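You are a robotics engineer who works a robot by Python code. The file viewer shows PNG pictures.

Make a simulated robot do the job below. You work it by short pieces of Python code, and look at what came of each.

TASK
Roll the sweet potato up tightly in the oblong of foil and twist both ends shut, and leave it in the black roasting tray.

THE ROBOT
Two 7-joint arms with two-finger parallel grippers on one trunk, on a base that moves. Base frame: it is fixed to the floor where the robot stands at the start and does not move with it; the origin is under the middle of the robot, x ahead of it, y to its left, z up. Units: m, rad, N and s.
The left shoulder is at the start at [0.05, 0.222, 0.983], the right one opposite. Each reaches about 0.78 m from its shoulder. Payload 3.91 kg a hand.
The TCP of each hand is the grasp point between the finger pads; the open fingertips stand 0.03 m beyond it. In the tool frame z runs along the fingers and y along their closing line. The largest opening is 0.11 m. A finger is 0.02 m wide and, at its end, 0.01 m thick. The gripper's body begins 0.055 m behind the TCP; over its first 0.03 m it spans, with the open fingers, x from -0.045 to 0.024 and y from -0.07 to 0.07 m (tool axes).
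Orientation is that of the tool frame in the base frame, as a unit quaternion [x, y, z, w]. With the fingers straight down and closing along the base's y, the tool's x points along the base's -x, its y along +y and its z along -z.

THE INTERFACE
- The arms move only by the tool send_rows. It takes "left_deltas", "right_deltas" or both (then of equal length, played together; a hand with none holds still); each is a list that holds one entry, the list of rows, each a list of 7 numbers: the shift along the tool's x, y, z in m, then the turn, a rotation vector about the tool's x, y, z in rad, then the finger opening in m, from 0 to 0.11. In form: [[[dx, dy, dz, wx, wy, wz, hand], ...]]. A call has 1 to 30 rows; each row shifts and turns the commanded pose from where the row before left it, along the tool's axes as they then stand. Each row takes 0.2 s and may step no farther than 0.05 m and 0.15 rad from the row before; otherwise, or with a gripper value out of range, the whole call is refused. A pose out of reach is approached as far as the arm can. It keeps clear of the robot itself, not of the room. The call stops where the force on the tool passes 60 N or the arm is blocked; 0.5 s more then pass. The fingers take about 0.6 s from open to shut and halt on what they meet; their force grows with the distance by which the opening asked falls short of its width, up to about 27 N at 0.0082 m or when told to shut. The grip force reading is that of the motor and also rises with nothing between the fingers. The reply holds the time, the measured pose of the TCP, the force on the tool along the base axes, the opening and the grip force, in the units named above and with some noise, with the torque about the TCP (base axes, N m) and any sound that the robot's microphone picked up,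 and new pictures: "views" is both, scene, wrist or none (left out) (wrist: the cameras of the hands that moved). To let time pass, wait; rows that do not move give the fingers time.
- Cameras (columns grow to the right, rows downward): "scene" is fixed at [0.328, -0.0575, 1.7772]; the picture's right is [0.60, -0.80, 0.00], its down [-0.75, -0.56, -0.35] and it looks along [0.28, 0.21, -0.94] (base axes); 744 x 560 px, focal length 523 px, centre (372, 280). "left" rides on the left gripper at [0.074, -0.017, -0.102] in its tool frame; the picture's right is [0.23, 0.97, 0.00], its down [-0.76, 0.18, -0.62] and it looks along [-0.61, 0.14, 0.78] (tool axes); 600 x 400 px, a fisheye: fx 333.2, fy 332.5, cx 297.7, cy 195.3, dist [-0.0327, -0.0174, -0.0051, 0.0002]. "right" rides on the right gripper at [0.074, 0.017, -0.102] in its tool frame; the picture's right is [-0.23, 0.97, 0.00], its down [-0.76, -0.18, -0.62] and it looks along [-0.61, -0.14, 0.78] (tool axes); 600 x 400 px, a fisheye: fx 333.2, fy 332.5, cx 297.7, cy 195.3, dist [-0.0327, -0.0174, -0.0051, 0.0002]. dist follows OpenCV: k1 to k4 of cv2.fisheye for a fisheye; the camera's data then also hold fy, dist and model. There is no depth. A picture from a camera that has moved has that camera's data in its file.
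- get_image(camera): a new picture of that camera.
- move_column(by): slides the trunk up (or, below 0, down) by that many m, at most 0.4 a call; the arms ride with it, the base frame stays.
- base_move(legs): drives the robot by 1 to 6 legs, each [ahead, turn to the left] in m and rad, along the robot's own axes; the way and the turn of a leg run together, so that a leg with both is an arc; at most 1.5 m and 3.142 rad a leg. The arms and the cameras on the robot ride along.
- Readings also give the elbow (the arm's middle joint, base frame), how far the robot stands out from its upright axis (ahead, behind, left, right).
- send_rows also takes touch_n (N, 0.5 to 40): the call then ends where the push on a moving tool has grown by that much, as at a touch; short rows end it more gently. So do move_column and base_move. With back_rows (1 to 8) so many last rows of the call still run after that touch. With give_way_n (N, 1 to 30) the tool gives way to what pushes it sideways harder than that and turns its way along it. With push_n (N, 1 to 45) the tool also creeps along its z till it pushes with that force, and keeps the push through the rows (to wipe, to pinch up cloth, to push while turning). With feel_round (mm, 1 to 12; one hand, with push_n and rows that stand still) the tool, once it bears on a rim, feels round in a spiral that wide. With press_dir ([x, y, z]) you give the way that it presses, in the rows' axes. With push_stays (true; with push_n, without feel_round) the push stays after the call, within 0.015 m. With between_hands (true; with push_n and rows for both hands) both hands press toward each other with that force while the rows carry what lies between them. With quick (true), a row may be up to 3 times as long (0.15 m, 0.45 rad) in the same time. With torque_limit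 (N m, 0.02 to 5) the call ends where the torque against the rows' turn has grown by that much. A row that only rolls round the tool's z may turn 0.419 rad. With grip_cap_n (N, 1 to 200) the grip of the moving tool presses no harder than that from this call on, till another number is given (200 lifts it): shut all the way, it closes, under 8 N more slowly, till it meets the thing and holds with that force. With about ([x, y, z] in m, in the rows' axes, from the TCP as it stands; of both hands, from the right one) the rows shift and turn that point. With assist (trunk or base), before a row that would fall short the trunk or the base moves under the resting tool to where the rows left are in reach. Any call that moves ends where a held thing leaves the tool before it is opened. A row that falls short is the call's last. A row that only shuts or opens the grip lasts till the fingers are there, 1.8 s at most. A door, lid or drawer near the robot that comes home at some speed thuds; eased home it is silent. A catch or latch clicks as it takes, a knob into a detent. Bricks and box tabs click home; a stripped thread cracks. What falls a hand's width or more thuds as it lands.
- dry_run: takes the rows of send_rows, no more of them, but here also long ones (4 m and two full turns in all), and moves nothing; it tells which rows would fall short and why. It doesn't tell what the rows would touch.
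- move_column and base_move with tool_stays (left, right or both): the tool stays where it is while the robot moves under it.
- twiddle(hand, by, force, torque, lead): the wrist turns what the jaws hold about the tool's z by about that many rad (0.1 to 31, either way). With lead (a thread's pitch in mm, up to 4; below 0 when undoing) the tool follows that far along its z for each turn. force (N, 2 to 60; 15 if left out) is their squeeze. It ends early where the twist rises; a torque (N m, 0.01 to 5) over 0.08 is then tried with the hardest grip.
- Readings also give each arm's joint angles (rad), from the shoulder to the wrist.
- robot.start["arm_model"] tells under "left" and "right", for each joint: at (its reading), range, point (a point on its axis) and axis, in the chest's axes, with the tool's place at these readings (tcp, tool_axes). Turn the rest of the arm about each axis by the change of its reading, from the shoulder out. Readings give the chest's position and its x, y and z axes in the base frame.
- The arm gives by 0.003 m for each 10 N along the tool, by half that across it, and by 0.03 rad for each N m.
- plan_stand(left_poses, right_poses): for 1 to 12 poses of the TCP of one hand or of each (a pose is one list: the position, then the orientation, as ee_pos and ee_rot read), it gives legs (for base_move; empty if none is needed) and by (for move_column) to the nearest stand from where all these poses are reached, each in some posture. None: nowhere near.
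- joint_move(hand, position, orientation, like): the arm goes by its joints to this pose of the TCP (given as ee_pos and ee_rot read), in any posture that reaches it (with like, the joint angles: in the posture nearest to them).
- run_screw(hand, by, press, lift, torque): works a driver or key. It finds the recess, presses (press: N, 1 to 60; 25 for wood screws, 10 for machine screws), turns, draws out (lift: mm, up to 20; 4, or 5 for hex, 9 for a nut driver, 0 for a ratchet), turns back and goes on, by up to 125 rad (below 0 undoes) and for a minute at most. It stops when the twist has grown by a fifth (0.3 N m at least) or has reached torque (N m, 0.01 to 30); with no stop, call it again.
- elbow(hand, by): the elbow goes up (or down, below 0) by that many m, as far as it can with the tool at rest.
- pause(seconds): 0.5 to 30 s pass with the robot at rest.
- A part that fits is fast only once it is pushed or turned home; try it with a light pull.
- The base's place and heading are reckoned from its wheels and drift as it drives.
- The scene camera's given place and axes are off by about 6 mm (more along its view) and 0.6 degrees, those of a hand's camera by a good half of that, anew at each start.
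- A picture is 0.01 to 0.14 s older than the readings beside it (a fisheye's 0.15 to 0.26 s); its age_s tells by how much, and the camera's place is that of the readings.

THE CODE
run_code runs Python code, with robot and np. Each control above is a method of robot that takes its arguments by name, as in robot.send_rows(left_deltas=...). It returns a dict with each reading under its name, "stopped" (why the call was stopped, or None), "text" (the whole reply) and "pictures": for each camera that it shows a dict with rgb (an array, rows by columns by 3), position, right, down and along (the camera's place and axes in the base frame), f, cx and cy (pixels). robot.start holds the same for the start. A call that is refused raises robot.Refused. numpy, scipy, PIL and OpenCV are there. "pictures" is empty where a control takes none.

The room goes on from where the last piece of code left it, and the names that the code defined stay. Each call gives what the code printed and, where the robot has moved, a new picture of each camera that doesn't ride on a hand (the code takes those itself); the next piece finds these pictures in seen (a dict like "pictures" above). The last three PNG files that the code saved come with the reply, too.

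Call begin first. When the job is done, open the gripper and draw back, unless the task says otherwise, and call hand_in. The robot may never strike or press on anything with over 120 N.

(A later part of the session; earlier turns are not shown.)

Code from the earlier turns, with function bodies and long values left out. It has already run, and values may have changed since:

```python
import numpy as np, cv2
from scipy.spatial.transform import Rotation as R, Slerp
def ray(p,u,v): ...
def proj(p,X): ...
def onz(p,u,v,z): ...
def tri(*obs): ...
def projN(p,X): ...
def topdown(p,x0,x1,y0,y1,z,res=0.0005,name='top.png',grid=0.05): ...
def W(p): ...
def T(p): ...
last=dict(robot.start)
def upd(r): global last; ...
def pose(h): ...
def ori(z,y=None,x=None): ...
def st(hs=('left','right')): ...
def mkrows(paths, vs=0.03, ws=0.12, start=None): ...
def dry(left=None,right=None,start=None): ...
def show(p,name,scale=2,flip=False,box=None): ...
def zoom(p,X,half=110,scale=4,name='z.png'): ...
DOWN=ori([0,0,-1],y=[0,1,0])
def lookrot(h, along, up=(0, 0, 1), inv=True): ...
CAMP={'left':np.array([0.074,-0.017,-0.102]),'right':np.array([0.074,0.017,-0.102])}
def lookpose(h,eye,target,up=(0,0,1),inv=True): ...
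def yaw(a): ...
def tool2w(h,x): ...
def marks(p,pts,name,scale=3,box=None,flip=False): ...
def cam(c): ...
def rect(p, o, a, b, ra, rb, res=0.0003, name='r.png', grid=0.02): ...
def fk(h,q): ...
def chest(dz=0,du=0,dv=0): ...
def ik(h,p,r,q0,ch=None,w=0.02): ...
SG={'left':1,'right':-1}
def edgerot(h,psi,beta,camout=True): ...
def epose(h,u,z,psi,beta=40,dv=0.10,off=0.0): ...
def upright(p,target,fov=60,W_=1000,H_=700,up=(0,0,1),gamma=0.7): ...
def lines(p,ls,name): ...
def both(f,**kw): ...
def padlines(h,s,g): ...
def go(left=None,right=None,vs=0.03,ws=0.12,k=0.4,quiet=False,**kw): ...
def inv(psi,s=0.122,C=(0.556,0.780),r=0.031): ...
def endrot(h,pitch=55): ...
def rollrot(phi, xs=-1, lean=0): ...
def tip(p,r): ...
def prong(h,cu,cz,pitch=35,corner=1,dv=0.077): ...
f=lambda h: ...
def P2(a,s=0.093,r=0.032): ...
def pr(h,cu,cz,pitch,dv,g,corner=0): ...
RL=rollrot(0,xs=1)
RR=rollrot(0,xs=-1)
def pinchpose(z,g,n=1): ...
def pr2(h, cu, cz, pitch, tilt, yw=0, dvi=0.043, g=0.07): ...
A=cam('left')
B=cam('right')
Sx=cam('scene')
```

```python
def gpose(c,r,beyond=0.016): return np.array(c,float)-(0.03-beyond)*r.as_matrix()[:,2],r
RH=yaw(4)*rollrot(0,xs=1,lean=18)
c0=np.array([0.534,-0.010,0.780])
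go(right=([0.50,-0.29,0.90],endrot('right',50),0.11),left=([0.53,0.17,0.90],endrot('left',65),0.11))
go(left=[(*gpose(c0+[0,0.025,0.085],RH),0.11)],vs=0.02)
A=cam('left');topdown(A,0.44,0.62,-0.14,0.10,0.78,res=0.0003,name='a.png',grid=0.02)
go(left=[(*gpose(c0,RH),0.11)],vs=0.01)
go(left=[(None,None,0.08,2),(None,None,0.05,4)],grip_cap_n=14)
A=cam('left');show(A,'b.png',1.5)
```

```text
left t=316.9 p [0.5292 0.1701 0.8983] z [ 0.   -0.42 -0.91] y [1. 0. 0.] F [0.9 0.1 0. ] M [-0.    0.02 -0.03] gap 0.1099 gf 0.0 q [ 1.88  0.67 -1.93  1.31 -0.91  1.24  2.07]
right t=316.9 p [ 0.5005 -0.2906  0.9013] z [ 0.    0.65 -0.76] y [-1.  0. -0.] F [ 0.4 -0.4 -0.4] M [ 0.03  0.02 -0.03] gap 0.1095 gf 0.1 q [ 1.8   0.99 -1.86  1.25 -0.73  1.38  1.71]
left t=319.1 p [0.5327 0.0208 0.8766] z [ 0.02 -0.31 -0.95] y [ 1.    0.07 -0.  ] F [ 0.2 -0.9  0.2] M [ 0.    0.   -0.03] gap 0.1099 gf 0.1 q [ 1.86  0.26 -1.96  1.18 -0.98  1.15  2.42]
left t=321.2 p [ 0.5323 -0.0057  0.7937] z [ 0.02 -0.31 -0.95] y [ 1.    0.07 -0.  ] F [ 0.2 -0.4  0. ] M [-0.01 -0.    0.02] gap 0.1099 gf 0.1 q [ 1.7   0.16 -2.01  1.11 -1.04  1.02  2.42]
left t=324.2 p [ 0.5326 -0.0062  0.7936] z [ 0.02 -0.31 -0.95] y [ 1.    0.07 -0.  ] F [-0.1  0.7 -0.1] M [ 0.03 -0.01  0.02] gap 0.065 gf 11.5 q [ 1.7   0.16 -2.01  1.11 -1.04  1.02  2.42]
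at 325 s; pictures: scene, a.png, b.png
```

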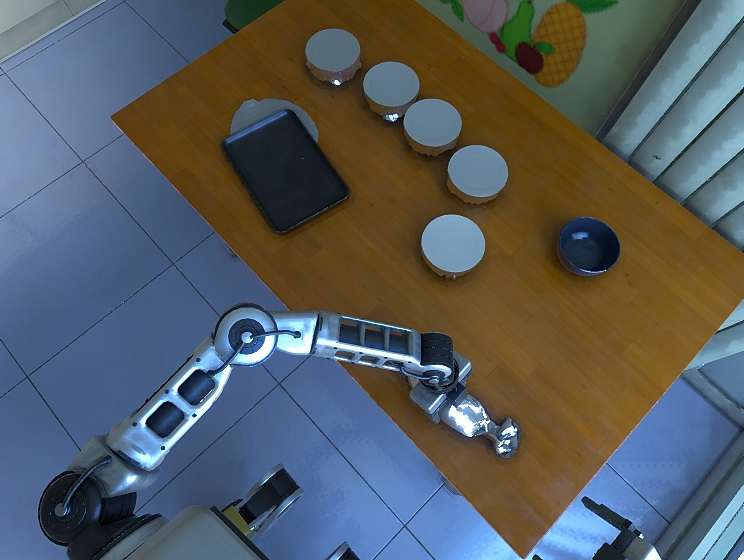

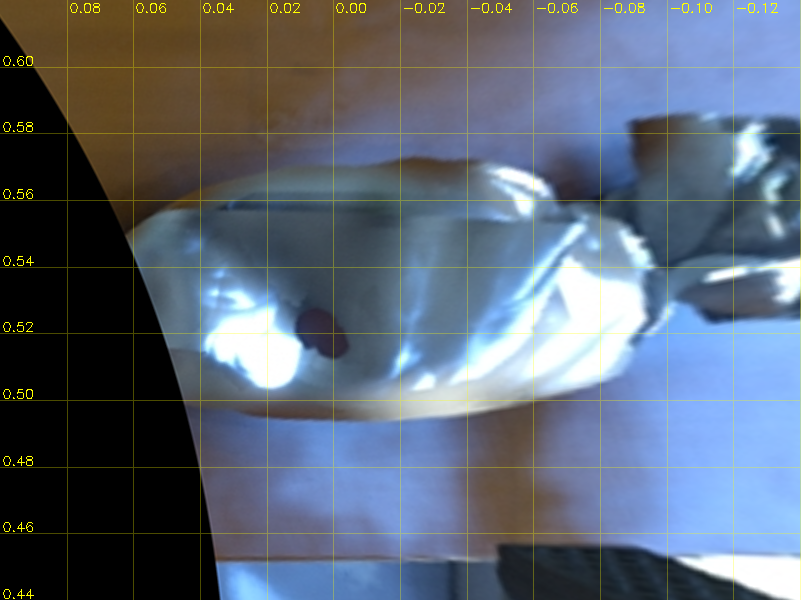

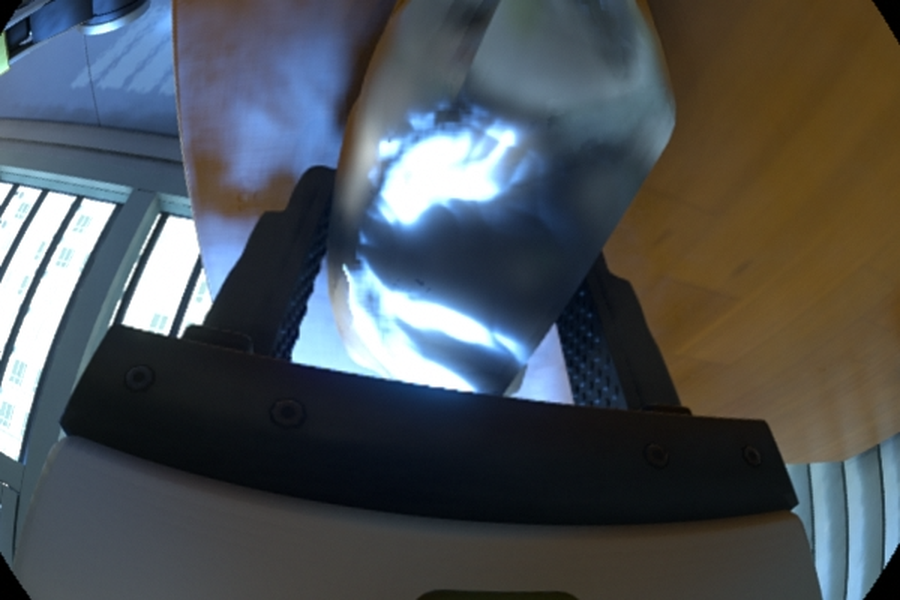

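```python
RH0=rollrot(0,xs=1,lean=18)
go(left=[(*gpose(c0+[0,0,0.03],RH),0.05),(*gpose([0.50,0.03,0.91],RH0),0.05)],vs=0.012)
p,r=lookpose('right',[0.30,-0.12,0.90],[0.50,-0.07,0.95])
print(p,r.as_matrix());dry(right=(p,r,0.11))
r2=ori([0.62,0.78,0],x=[-0.78,0.62,0]);p2=np.array([0.40,-0.17,0.91]);print(p2+r2.apply(CAMP['right']));dry(right=(p2,r2,0.11))
r3=ori([0.9,-0.43,0],x=[-0.43,-0.9,0]);p3=np.array([0.41,-0.13,0.91]);print(p3+r3.apply(CAMP['right']));dry(right=(p3,r3,0.11))
```

```text
left t=327.6 p [0.5    0.0325 0.9252] z [ 0.   -0.31 -0.95] y [1. 0. 0.] F [-0.7 -0.1 -1.4] M [ 0.01 -0.02  0.05] gap 0.065 gf 12.4 q [ 1.98  0.35 -1.94  1.34 -0.93  1.21  2.43]
[ 0.4207 -0.0896  0.9259] [[-0.3431 -0.3284  0.88  ]
 [-0.3198  0.9217  0.2193]
 [-0.8832 -0.2062 -0.4213]]
right hand would fall short: row 2 (row 2: joint 5, 7 at its end (1 is at the shoulder); short by 0.029 m and 0.157 rad; another posture of the arm reaches the last pose; with assist the robot looks for a place from which the rows are in reach)
[ 0.2786 -0.2038  0.927 ]
every row is in reach
[ 0.2861 -0.1528  0.893 ]
right hand would fall short: row 2 (row 2: joint 5, 7 at its end (1 is at the shoulder); short by 0.061 m and 0.611 rad; another posture of the arm reaches the last pose; with assist the robot looks for a place from which the rows are in reach)
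at 328 s; pictures: scene
```

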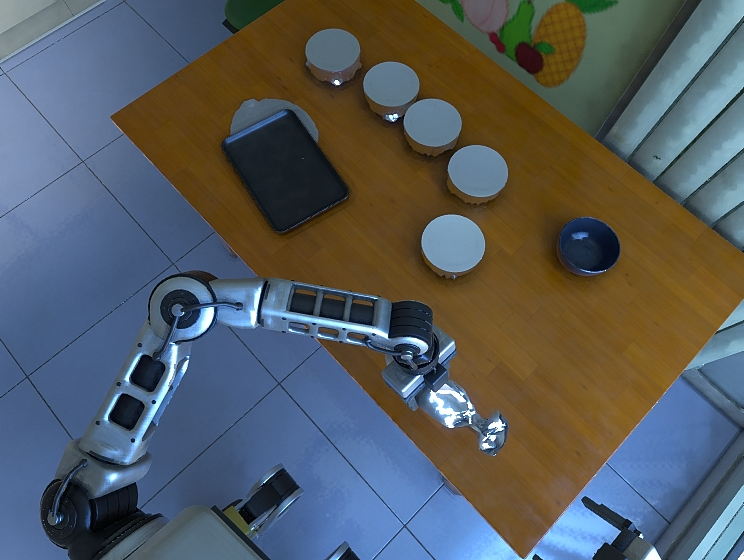

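```python
r2=ori([0.62,0.78,0],x=[-0.78,0.62,0])
go(right=[([0.42,-0.22,0.91],r2,0.11),([0.41,-0.10,0.90],r2,0.11)],vs=0.02)
B=cam('right');show(B,'a.png',1.5)
rect(B,[0.505,0,0],[0,-1,0],[0,0,1],(-0.12,0.17),(0.84,0.98),res=0.00025,name='b.png')
Sx=cam('scene');topdown(Sx,0.42,0.60,-0.20,0.20,0.905,res=0.00035,name='c.png',grid=0.02)
```

```text
right t=333.3 p [ 0.4107 -0.1005  0.9   ] z [ 0.62  0.79 -0.  ] y [0. 0. 1.] F [0.3 0.1 0.1] M [-0.01 -0.01  0.03] gap 0.1095 gf 0.1 q [ 1.29  1.2  -1.75  2.28  1.96  0.35  0.84]
at 334 s; pictures: scene, a.png, b.png, c.png
```

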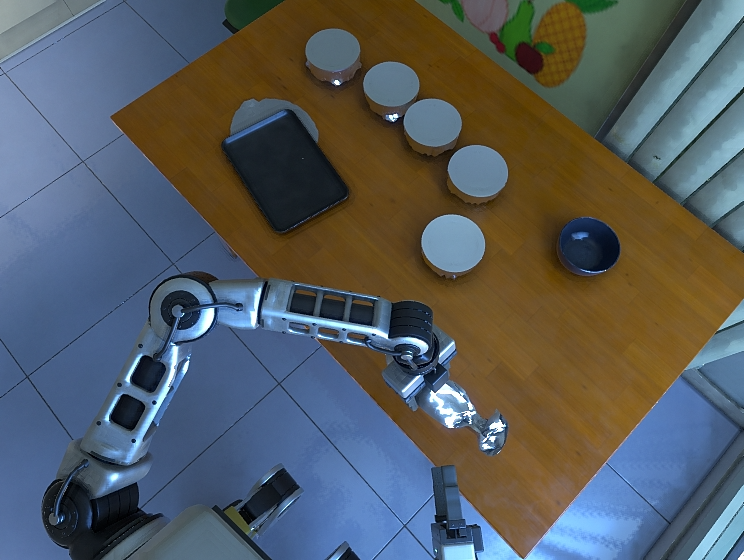

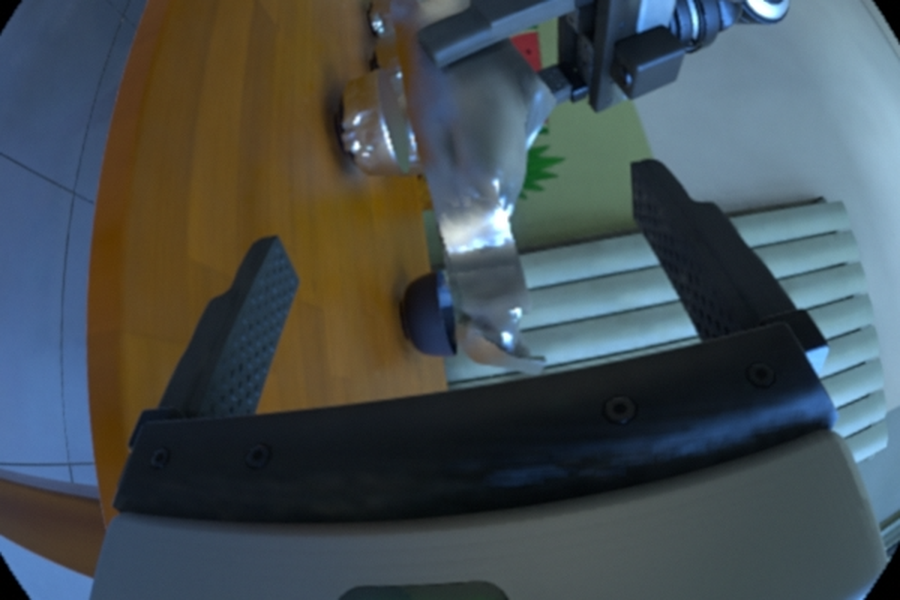

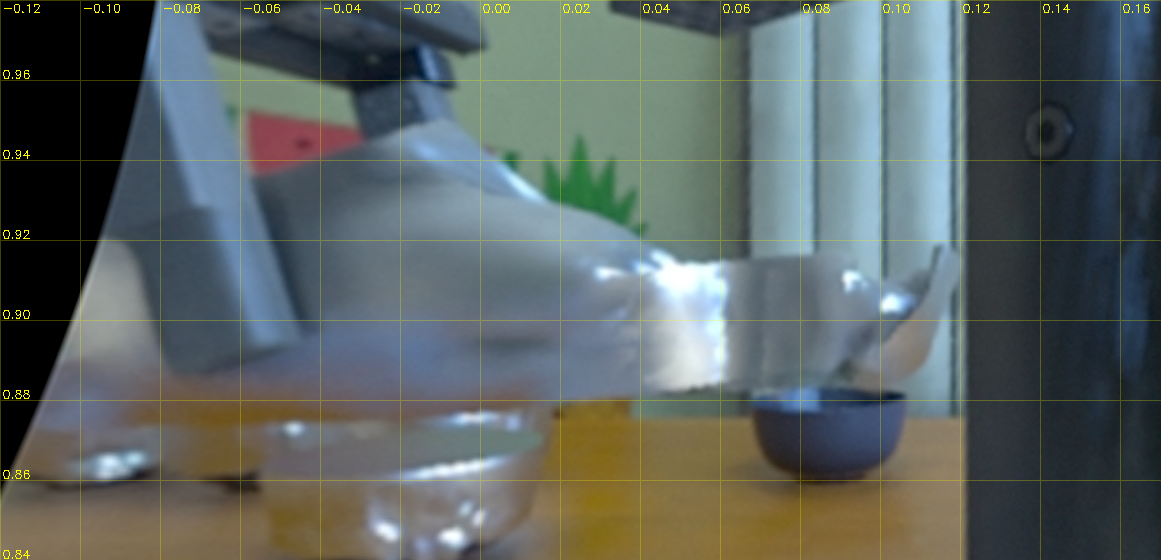

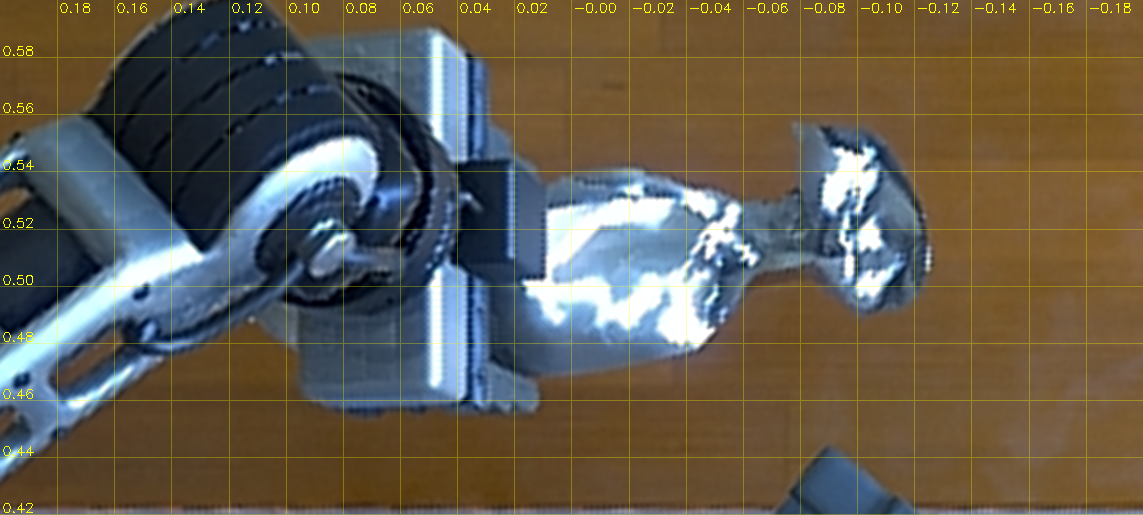

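```python
def twrot(a,h='right'):
    # tool z along the parcel's axis; a = 0: camera up; a grows in the tightening sense (top moves away from the robot)
    return R.from_euler('y',a,degrees=True)*ori([0,-SG[h],0],x=[0,0,1])
go(right=[([0.41,-0.20,0.90],r2,0.11),([0.513,-0.20,0.90],twrot(-90),0.11)],vs=0.02)
r=upd(robot.pause(seconds=0.5));print([l for l in r['text'].split('\n') if 'allow' in l or 'elbow' in l])
```

```text
right t=336.3 p [ 0.5121 -0.1995  0.8999] z [-0.  1. -0.] y [-0.  0.  1.] F [ 0.   0.4 -0.3] M [-0.    0.01 -0.02] gap 0.1095 gf 0.1 q [ 1.52  0.86 -1.94  1.13  0.24  1.34  2.75]
['left_elbow: [0.3503, 0.2491, 1.1333]', 'right_elbow: [0.1742, -0.4731, 1.0041]']
at 337 s; pictures: scene
```

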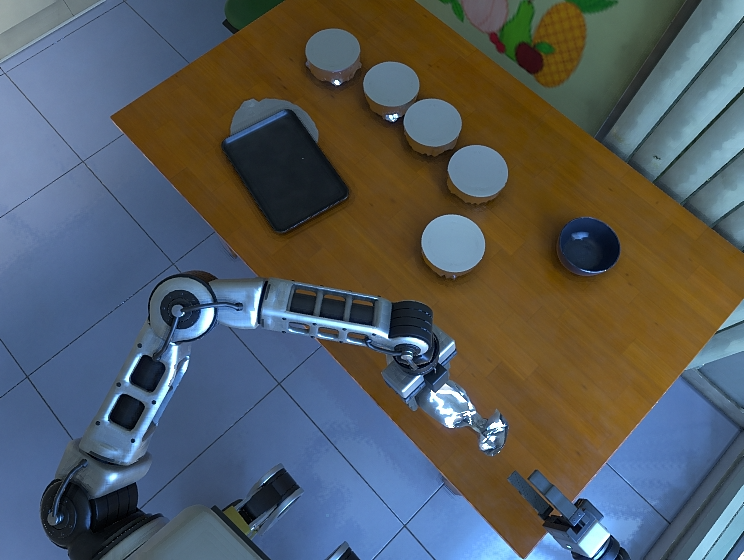

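```python
go(right=[([0.513,-0.20,0.90],twrot(a),0.10) for a in (180,90,0)],ws=0.15)
go(right=[([0.516,-0.123,0.90],twrot(0),0.10)],vs=0.012)
B=cam('right');show(B,'a.png',1.5)
topdown(B,0.44,0.59,-0.16,0.04,0.905,res=0.0002,name='b.png',grid=0.02)
```

```text
right t=344.0 p [ 0.5121 -0.201   0.8993] z [0.01 1.   0.  ] y [ 1.   -0.01 -0.  ] F [-0.2  0.1  0.3] M [ 0.01 -0.02 -0.04] gap 0.1004 gf 0.0 q [ 0.98  0.82 -0.96  1.13 -0.41  1.38 -1.6 ]
right t=345.7 p [ 0.516  -0.122   0.8995] z [ 0.  1. -0.] y [ 1. -0.  0.] F [-0.1  0.3 -0.4] M [-0.01  0.02  0.  ] gap 0.1004 gf 0.0 q [ 0.98  0.72 -0.98  1.24 -0.48  1.18 -1.55]
at 346 s; pictures: scene, a.png, b.png
```

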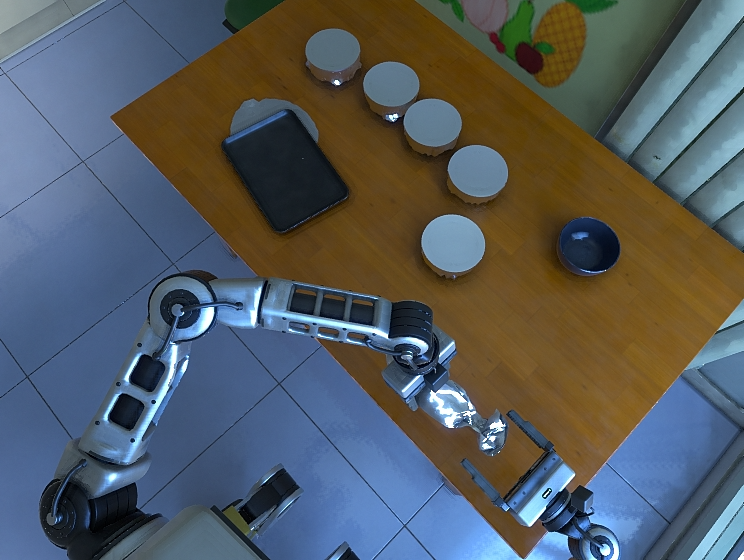

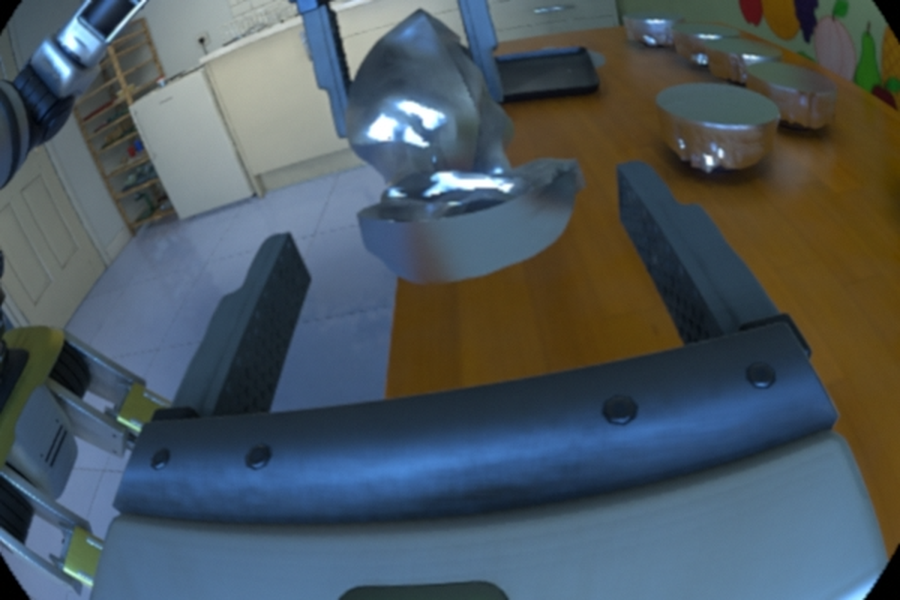

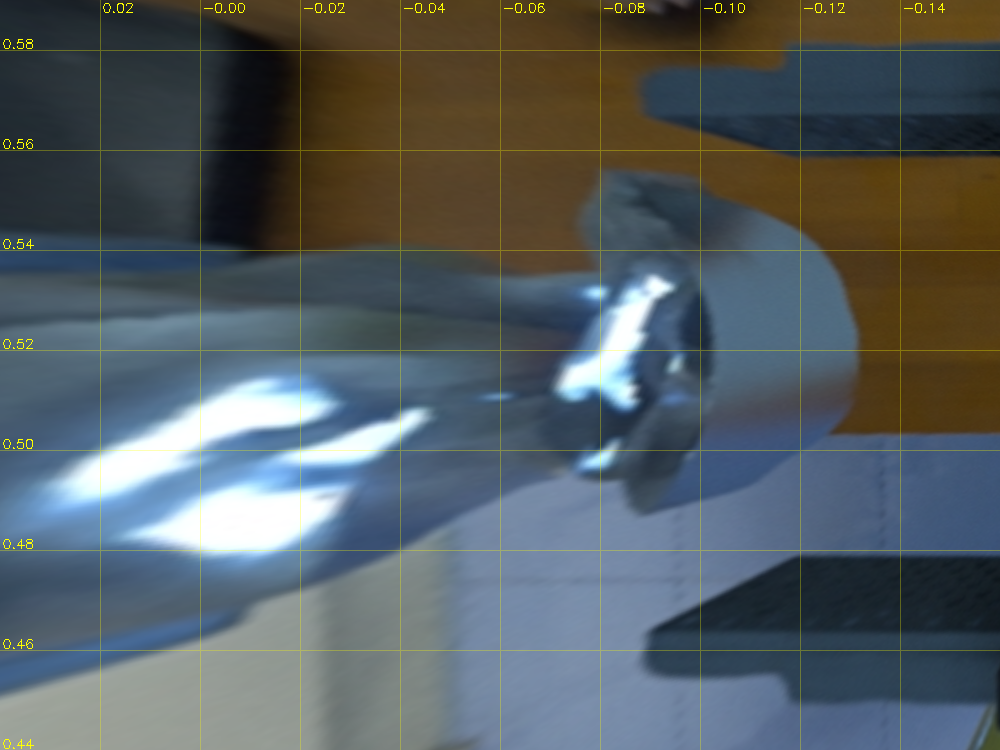

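```python
go(right=[([0.516,-0.119,0.90],twrot(0),0.08,2),([0.514,-0.119,0.90],twrot(0),0.02,8)],vs=0.012,grip_cap_n=25)
B=cam('right');show(B,'a.png',1.5)
go(right=[(None,None,0.0,3),(None,None,0.0,4)])
B=cam('right');show(B,'b.png',1.5)
Sx=cam('scene');topdown(Sx,0.42,0.60,-0.20,0.10,0.905,res=0.0003,name='c.png',grid=0.02)
```

```text
right t=348.2 p [ 0.5144 -0.1195  0.9009] z [ 0.  1. -0.] y [ 1. -0.  0.] F [ 0.7 -0.1 -0.1] M [ 0.01 -0.04 -0.01] gap 0.0193 gf 0.8 q [ 0.98  0.72 -0.98  1.25 -0.48  1.17 -1.55]
right t=350.4 p [ 0.514  -0.1193  0.901 ] z [-0.01  1.   -0.  ] y [1.   0.01 0.  ] F [ 0.  -0.1 -0.4] M [ 0.06 -0.03 -0.01] gap 0.0018 gf 20.8 q [ 0.98  0.71 -0.98  1.25 -0.48  1.18 -1.54]
at 351 s; pictures: scene, a.png, b.png, c.png
```

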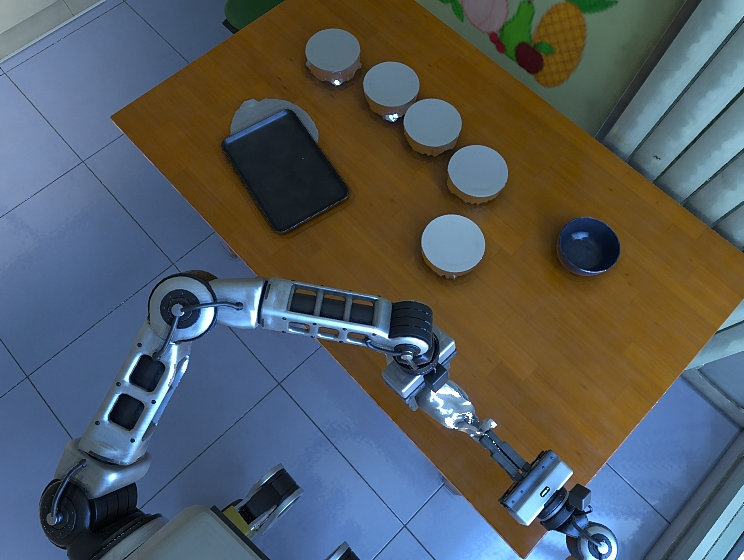

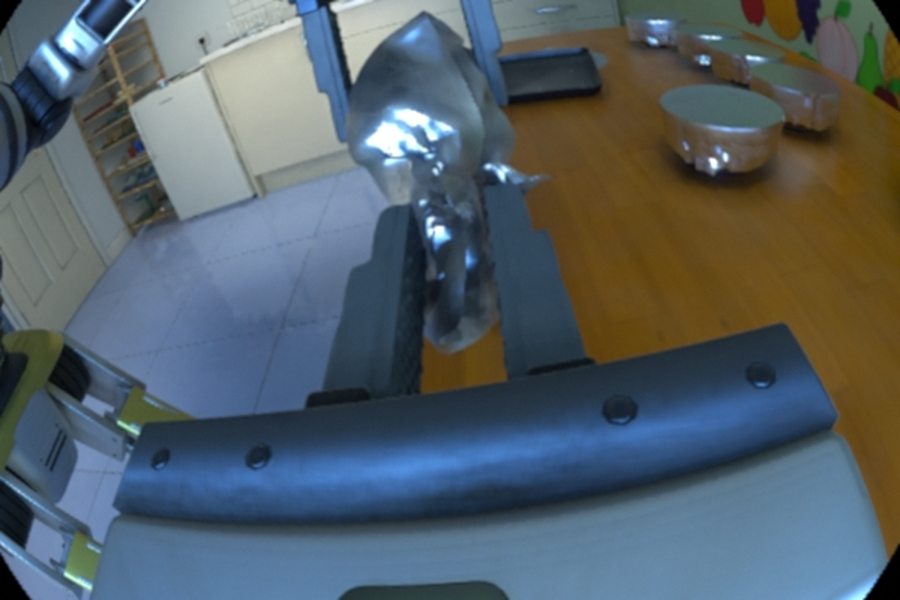

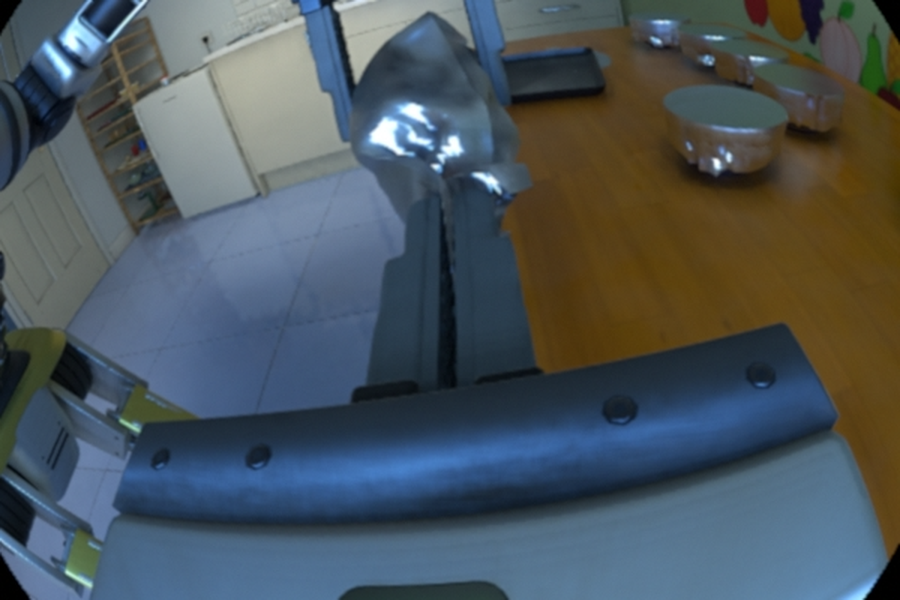

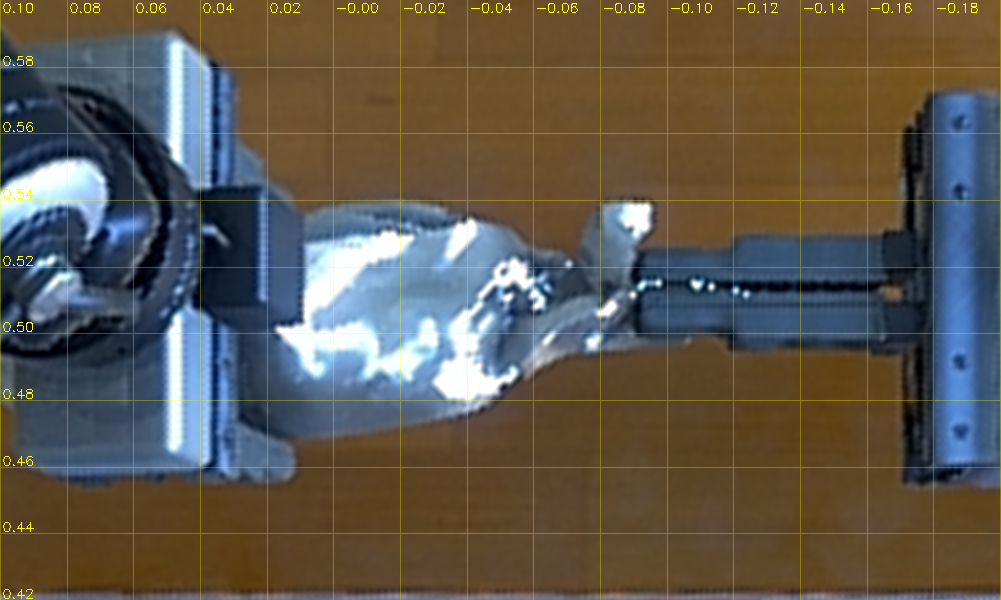

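```python
def twist(h,a0,a1,pos,step=22.5,fmax=2.0,din=0.0005,drift=None):
    pos=np.array(pos,float);s=-SG[h];a=a0;N=int(round((a1-a0)/step))
    for i in range(N):
        a+= (a1-a0)/N;pos[1]+=s*din
        if drift is not None: pos+=np.array(drift)/N
        go(**{h:[(pos.copy(),twrot(a,h),0.0,4),(None,None,0.0,4)]},quiet=True,k=0)
        F=T(last[h+'_force']);M=T(last[h+'_moment']);pull=F[1]*s
        print('a %.0f v %.4f pull %.1f F'%(a,pos[1],pull),np.round(F,1),'M',np.round(M,3),'gap',last[h+'_finger_gap'],'j7 %.2f'%last[h+'_joint angles'][6])
        if last['stopped']: break
        if pull>fmax: pos[1]+=s*min(0.003,0.0007*(pull-fmax)+0.0005)
        if pull>8: break
    return pos,a
posR,aR=twist('right',0,135,[0.514,-0.119,0.90],drift=[-0.006,0,0.002])
B=cam('right');show(B,'a.png',1.5)
A=cam('left');show(A,'b.png',1.5)
Sx=cam('scene');topdown(Sx,0.42,0.60,-0.20,0.10,0.905,res=0.0003,name='c.png',grid=0.02)
```

```text
a 22 v -0.1185 pull -0.5 F [-0.  -0.5  0.3] M [0.007 0.021 0.   ] gap 0.0018 j7 -1.20
a 45 v -0.1180 pull 0.0 F [0.6 0.  0.4] M [0.   0.   0.03] gap 0.0018 j7 -0.84
a 68 v -0.1175 pull 0.3 F [-0.2  0.3  0.7] M [-0.023 -0.044  0.03 ] gap 0.0018 j7 -0.48
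a 90 v -0.1170 pull 0.5 F [0.3 0.5 0. ] M [ 0.013 -0.018 -0.04 ] gap 0.0018 j7 -0.14
a 112 v -0.1165 pull 0.7 F [0.2 0.7 0.4] M [ 0.028 -0.046 -0.04 ] gap 0.0018 j7 0.22
a 135 v -0.1160 pull 0.2 F [1.1 0.2 0.2] M [ 0.    0.   -0.01] gap 0.0018 j7 0.58
at 361 s; pictures: scene, a.png, b.png, c.png
```

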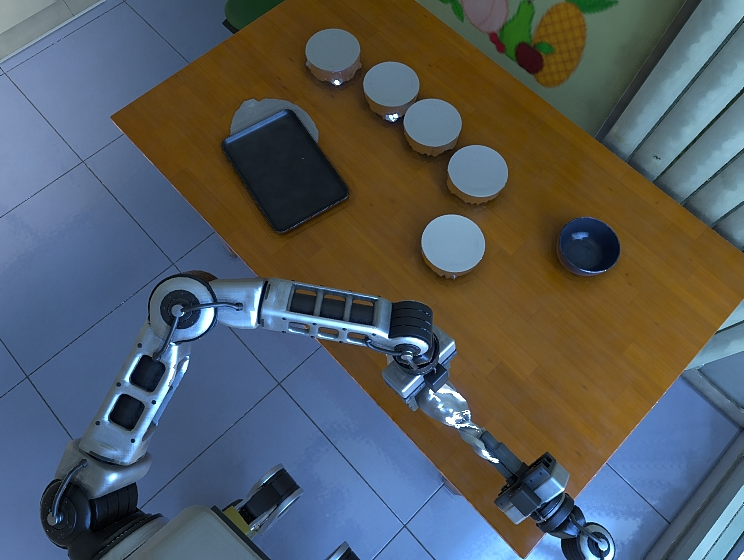

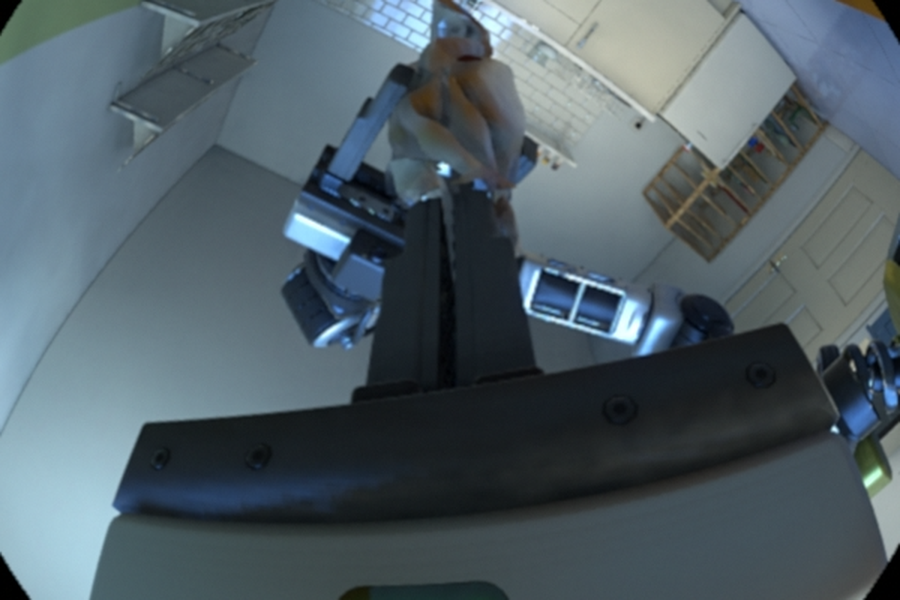

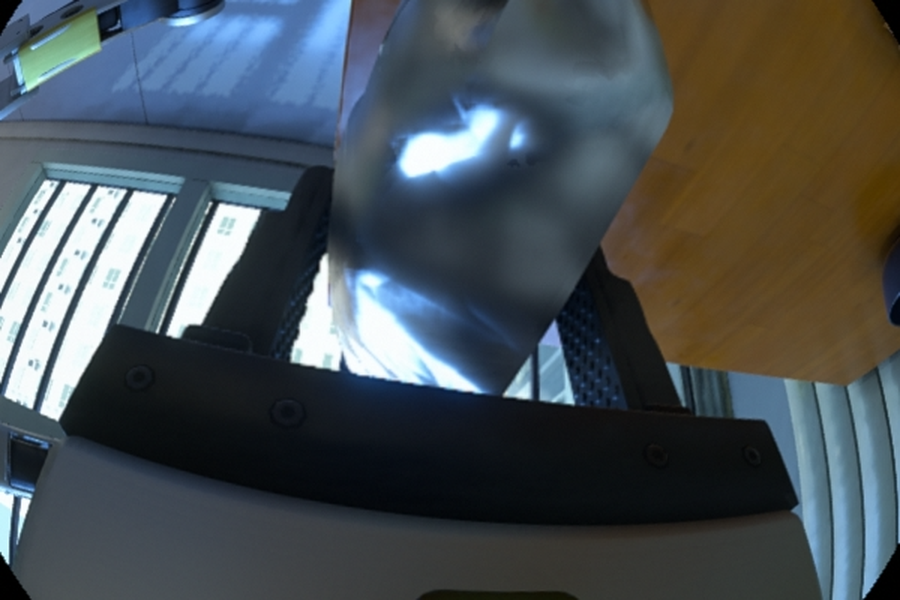

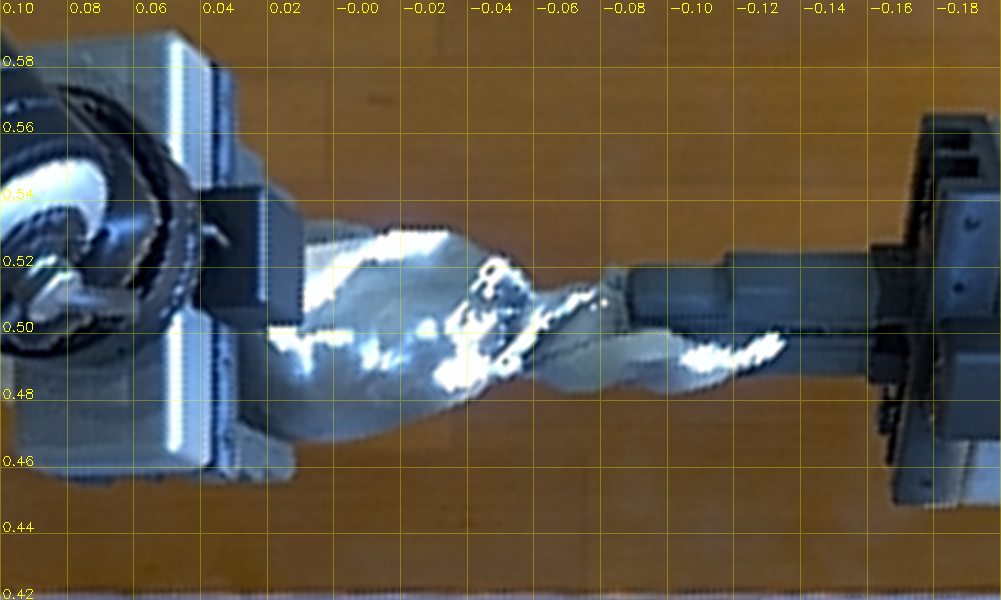

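```python
posR,aR=twist('right',135,290,posR,step=22,din=0.0002)
B=cam('right');show(B,'a.png',1.5)
lines(upright(B,[0.505,-0.06,0.90],50),[],'b.png')
Sx=cam('scene');topdown(Sx,0.42,0.60,-0.20,0.10,0.905,res=0.0003,name='c.png',grid=0.02)
```

```text
a 157 v -0.1158 pull 0.2 F [-0.   0.2  0. ] M [-0.03  -0.005  0.   ] gap 0.0018 j7 0.91
a 179 v -0.1156 pull 0.5 F [-0.4  0.5  0.4] M [-0.007 -0.021  0.01 ] gap 0.0018 j7 1.26
a 201 v -0.1154 pull 1.2 F [-1.2  1.2 -0.1] M [-0.002 -0.051  0.04 ] gap 0.0018 j7 1.61
a 224 v -0.1152 pull 0.5 F [-1.1  0.5 -0.8] M [ 0.003 -0.02  -0.01 ] gap 0.0016 j7 1.95
a 246 v -0.1150 pull 1.0 F [ 0.4  1.  -0.7] M [ 0.023 -0.016  0.03 ] gap 0.0016 j7 2.30
a 268 v -0.1148 pull 0.6 F [-0.   0.6 -0.2] M [-0.003 -0.041  0.01 ] gap 0.0016 j7 2.65
a 290 v -0.1146 pull 0.8 F [-0.8  0.8  0.3] M [-0.025 -0.035  0.03 ] gap 0.0016 j7 2.99
at 373 s; pictures: scene, a.png, b.png, c.png
```

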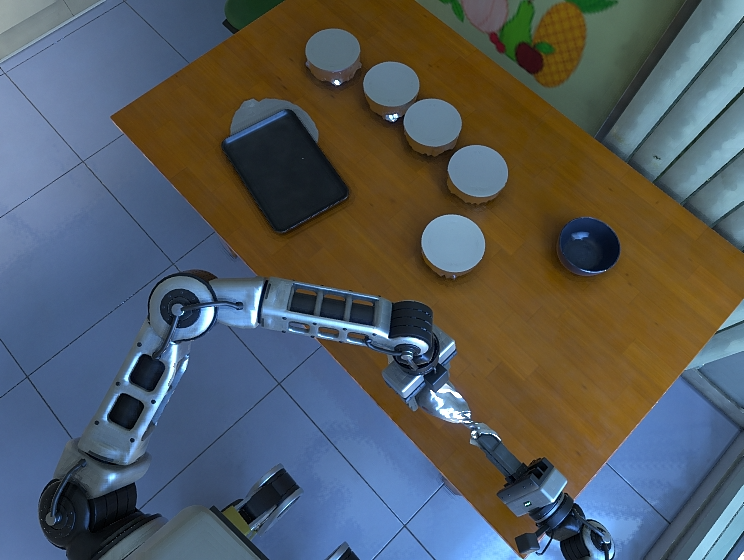

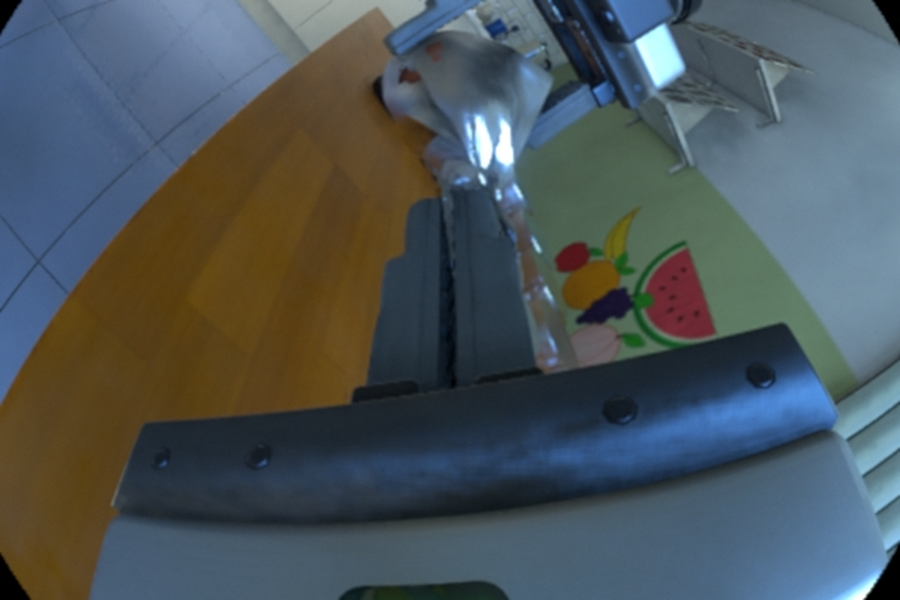

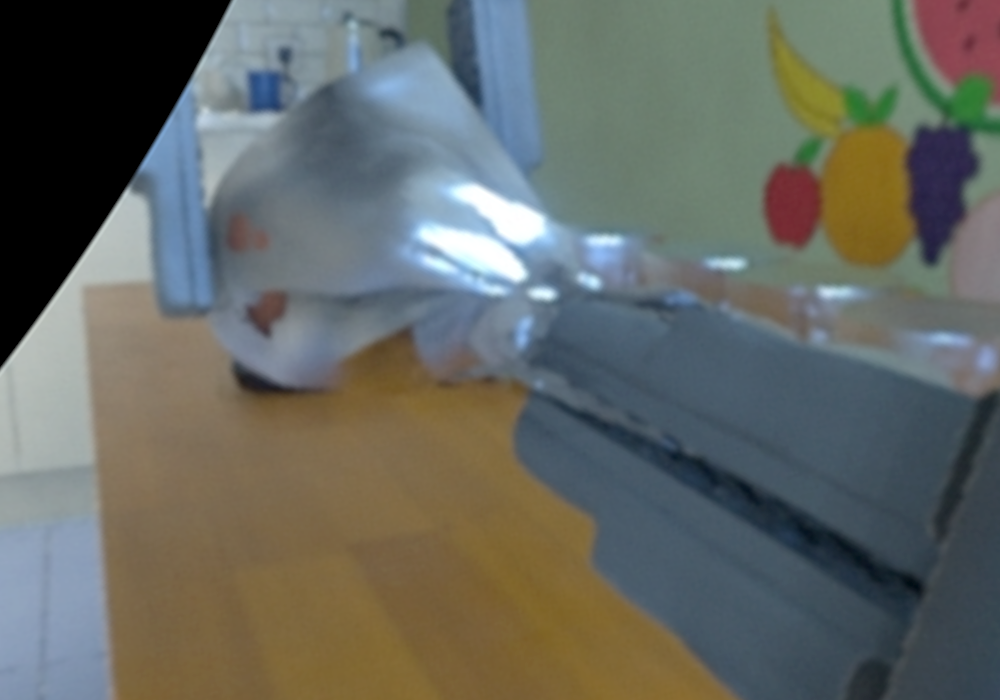

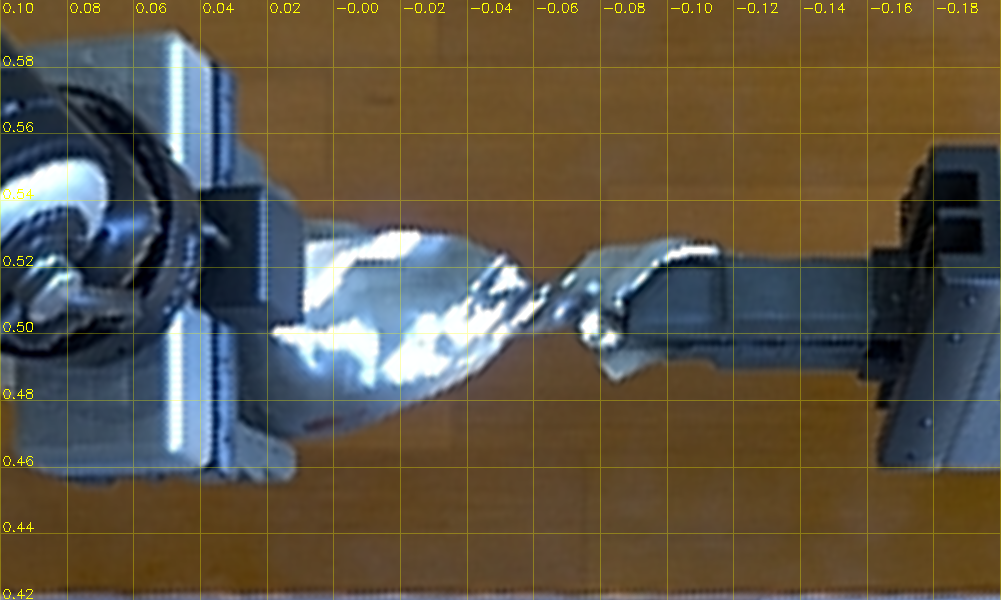

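```python
go(right=[(None,None,0.02,4),(None,None,0.08,3),(None,None,0.08,3)],k=0)
B=cam('right');lines(upright(B,[0.505,-0.08,0.90],50),[],'a.png')
Sx=cam('scene');topdown(Sx,0.42,0.60,-0.20,0.10,0.905,res=0.0003,name='c.png',grid=0.02)
go(right=[([0.508,-0.17,0.902],twrot(290),0.11),([0.508,-0.17,0.902],twrot(270),0.11)],vs=0.015)
B=cam('right');lines(upright(B,[0.505,-0.08,0.90],40),[],'b.png')
```

```text
right t=376.4 p [ 0.5081 -0.1158  0.9024] z [-0.  1. -0.] y [0.35 0.   0.94] F [-0.6 -0.  -0.4] M [0.01 0.05 0.01] gap 0.0797 gf 0.0 q [ 1.61  0.75 -2.08  1.29  0.4   1.13  2.99]
right t=378.2 p [ 0.5083 -0.1698  0.9015] z [-0.  1. -0.] y [-0.  0.  1.] F [ 0.5 -0.1 -0.4] M [0.01 0.   0.05] gap 0.1098 gf 0.1 q [ 1.56  0.84 -2.01  1.22  0.3   1.25  2.7 ]
at 378 s; pictures: scene, a.png, c.png, b.png
```

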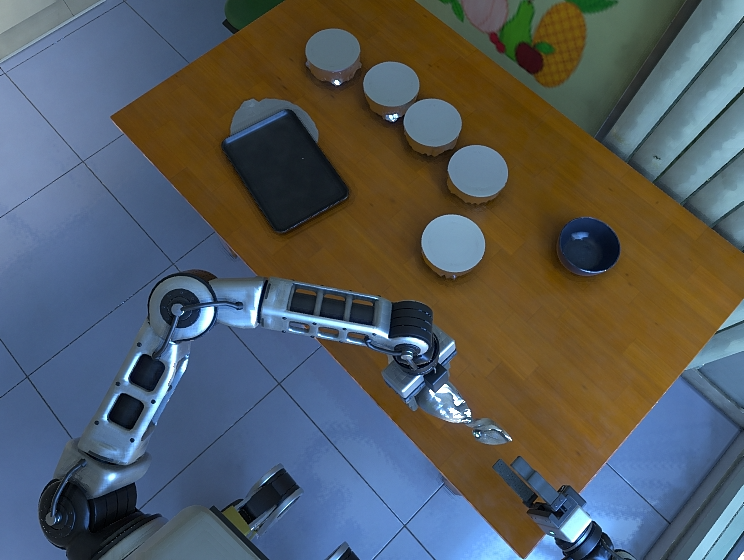

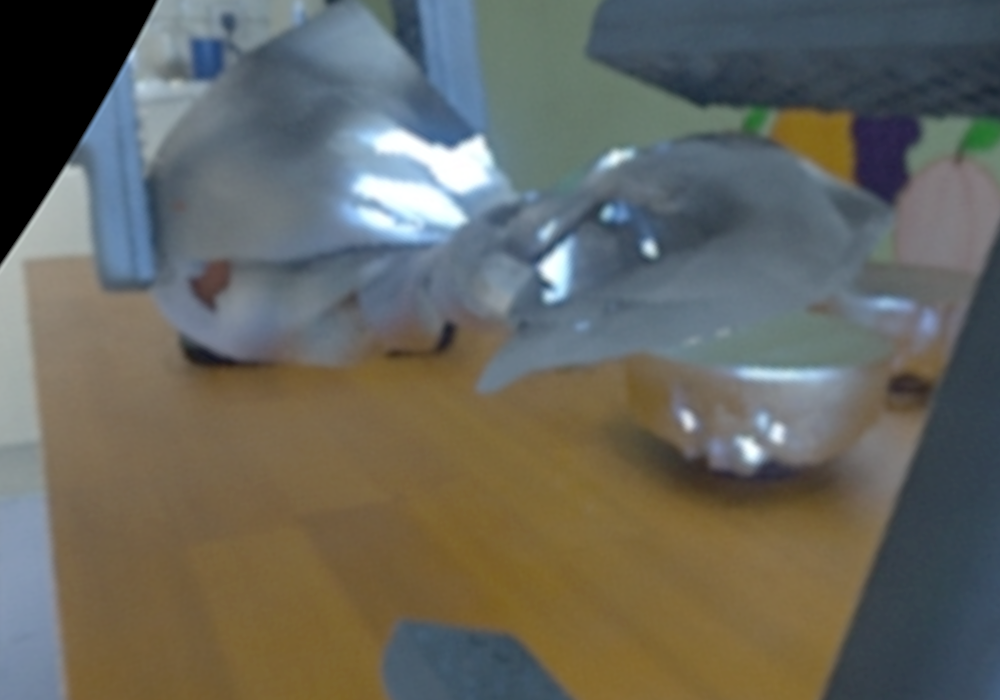

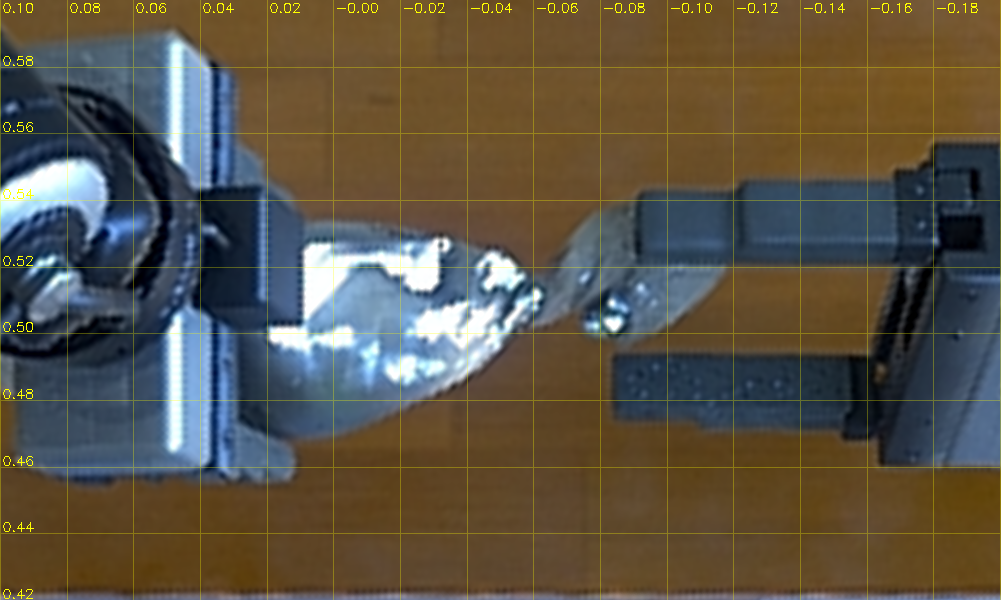

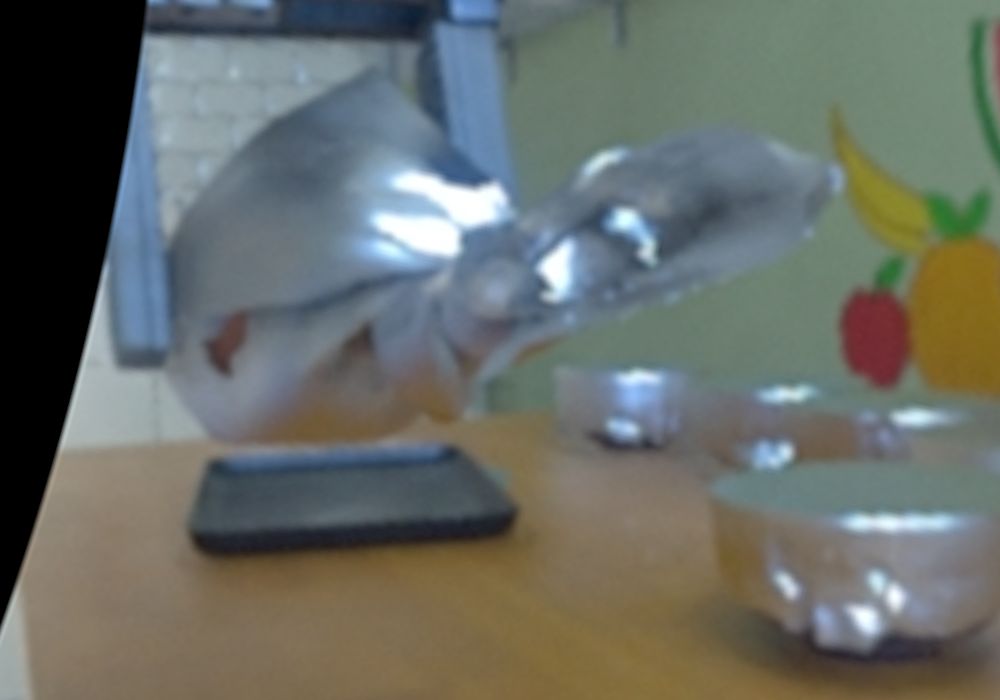

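```python
go(right=[([0.516,-0.18,0.906],twrot(a),0.08) for a in (180,70)],ws=0.15)
go(right=[([0.517,-0.117,0.906],twrot(70),0.08)],vs=0.012)
B=cam('right');lines(upright(B,[0.51,-0.08,0.905],55),[],'a.png')
Sx=cam('scene');topdown(Sx,0.42,0.60,-0.20,0.10,0.905,res=0.0003,name='c.png',grid=0.02)
```

```text
right t=383.3 p [ 0.5165 -0.181   0.9052] z [-0.  1.  0.] y [ 0.34  0.   -0.94] F [ 0.5  0.5 -0.6] M [-0.02 -0.05 -0.02] gap 0.0798 gf 0.0 q [ 1.18  0.85 -1.31  1.16 -0.18  1.29 -0.48]
right t=384.8 p [ 0.5158 -0.1162  0.9065] z [-0.  1.  0.] y [ 0.34  0.   -0.94] F [-0.5 -0.4  0. ] M [ 0.03  0.02 -0.02] gap 0.0798 gf 0.0 q [ 1.2   0.78 -1.35  1.26 -0.18  1.11 -0.48]
at 385 s; pictures: scene, a.png, c.png
```

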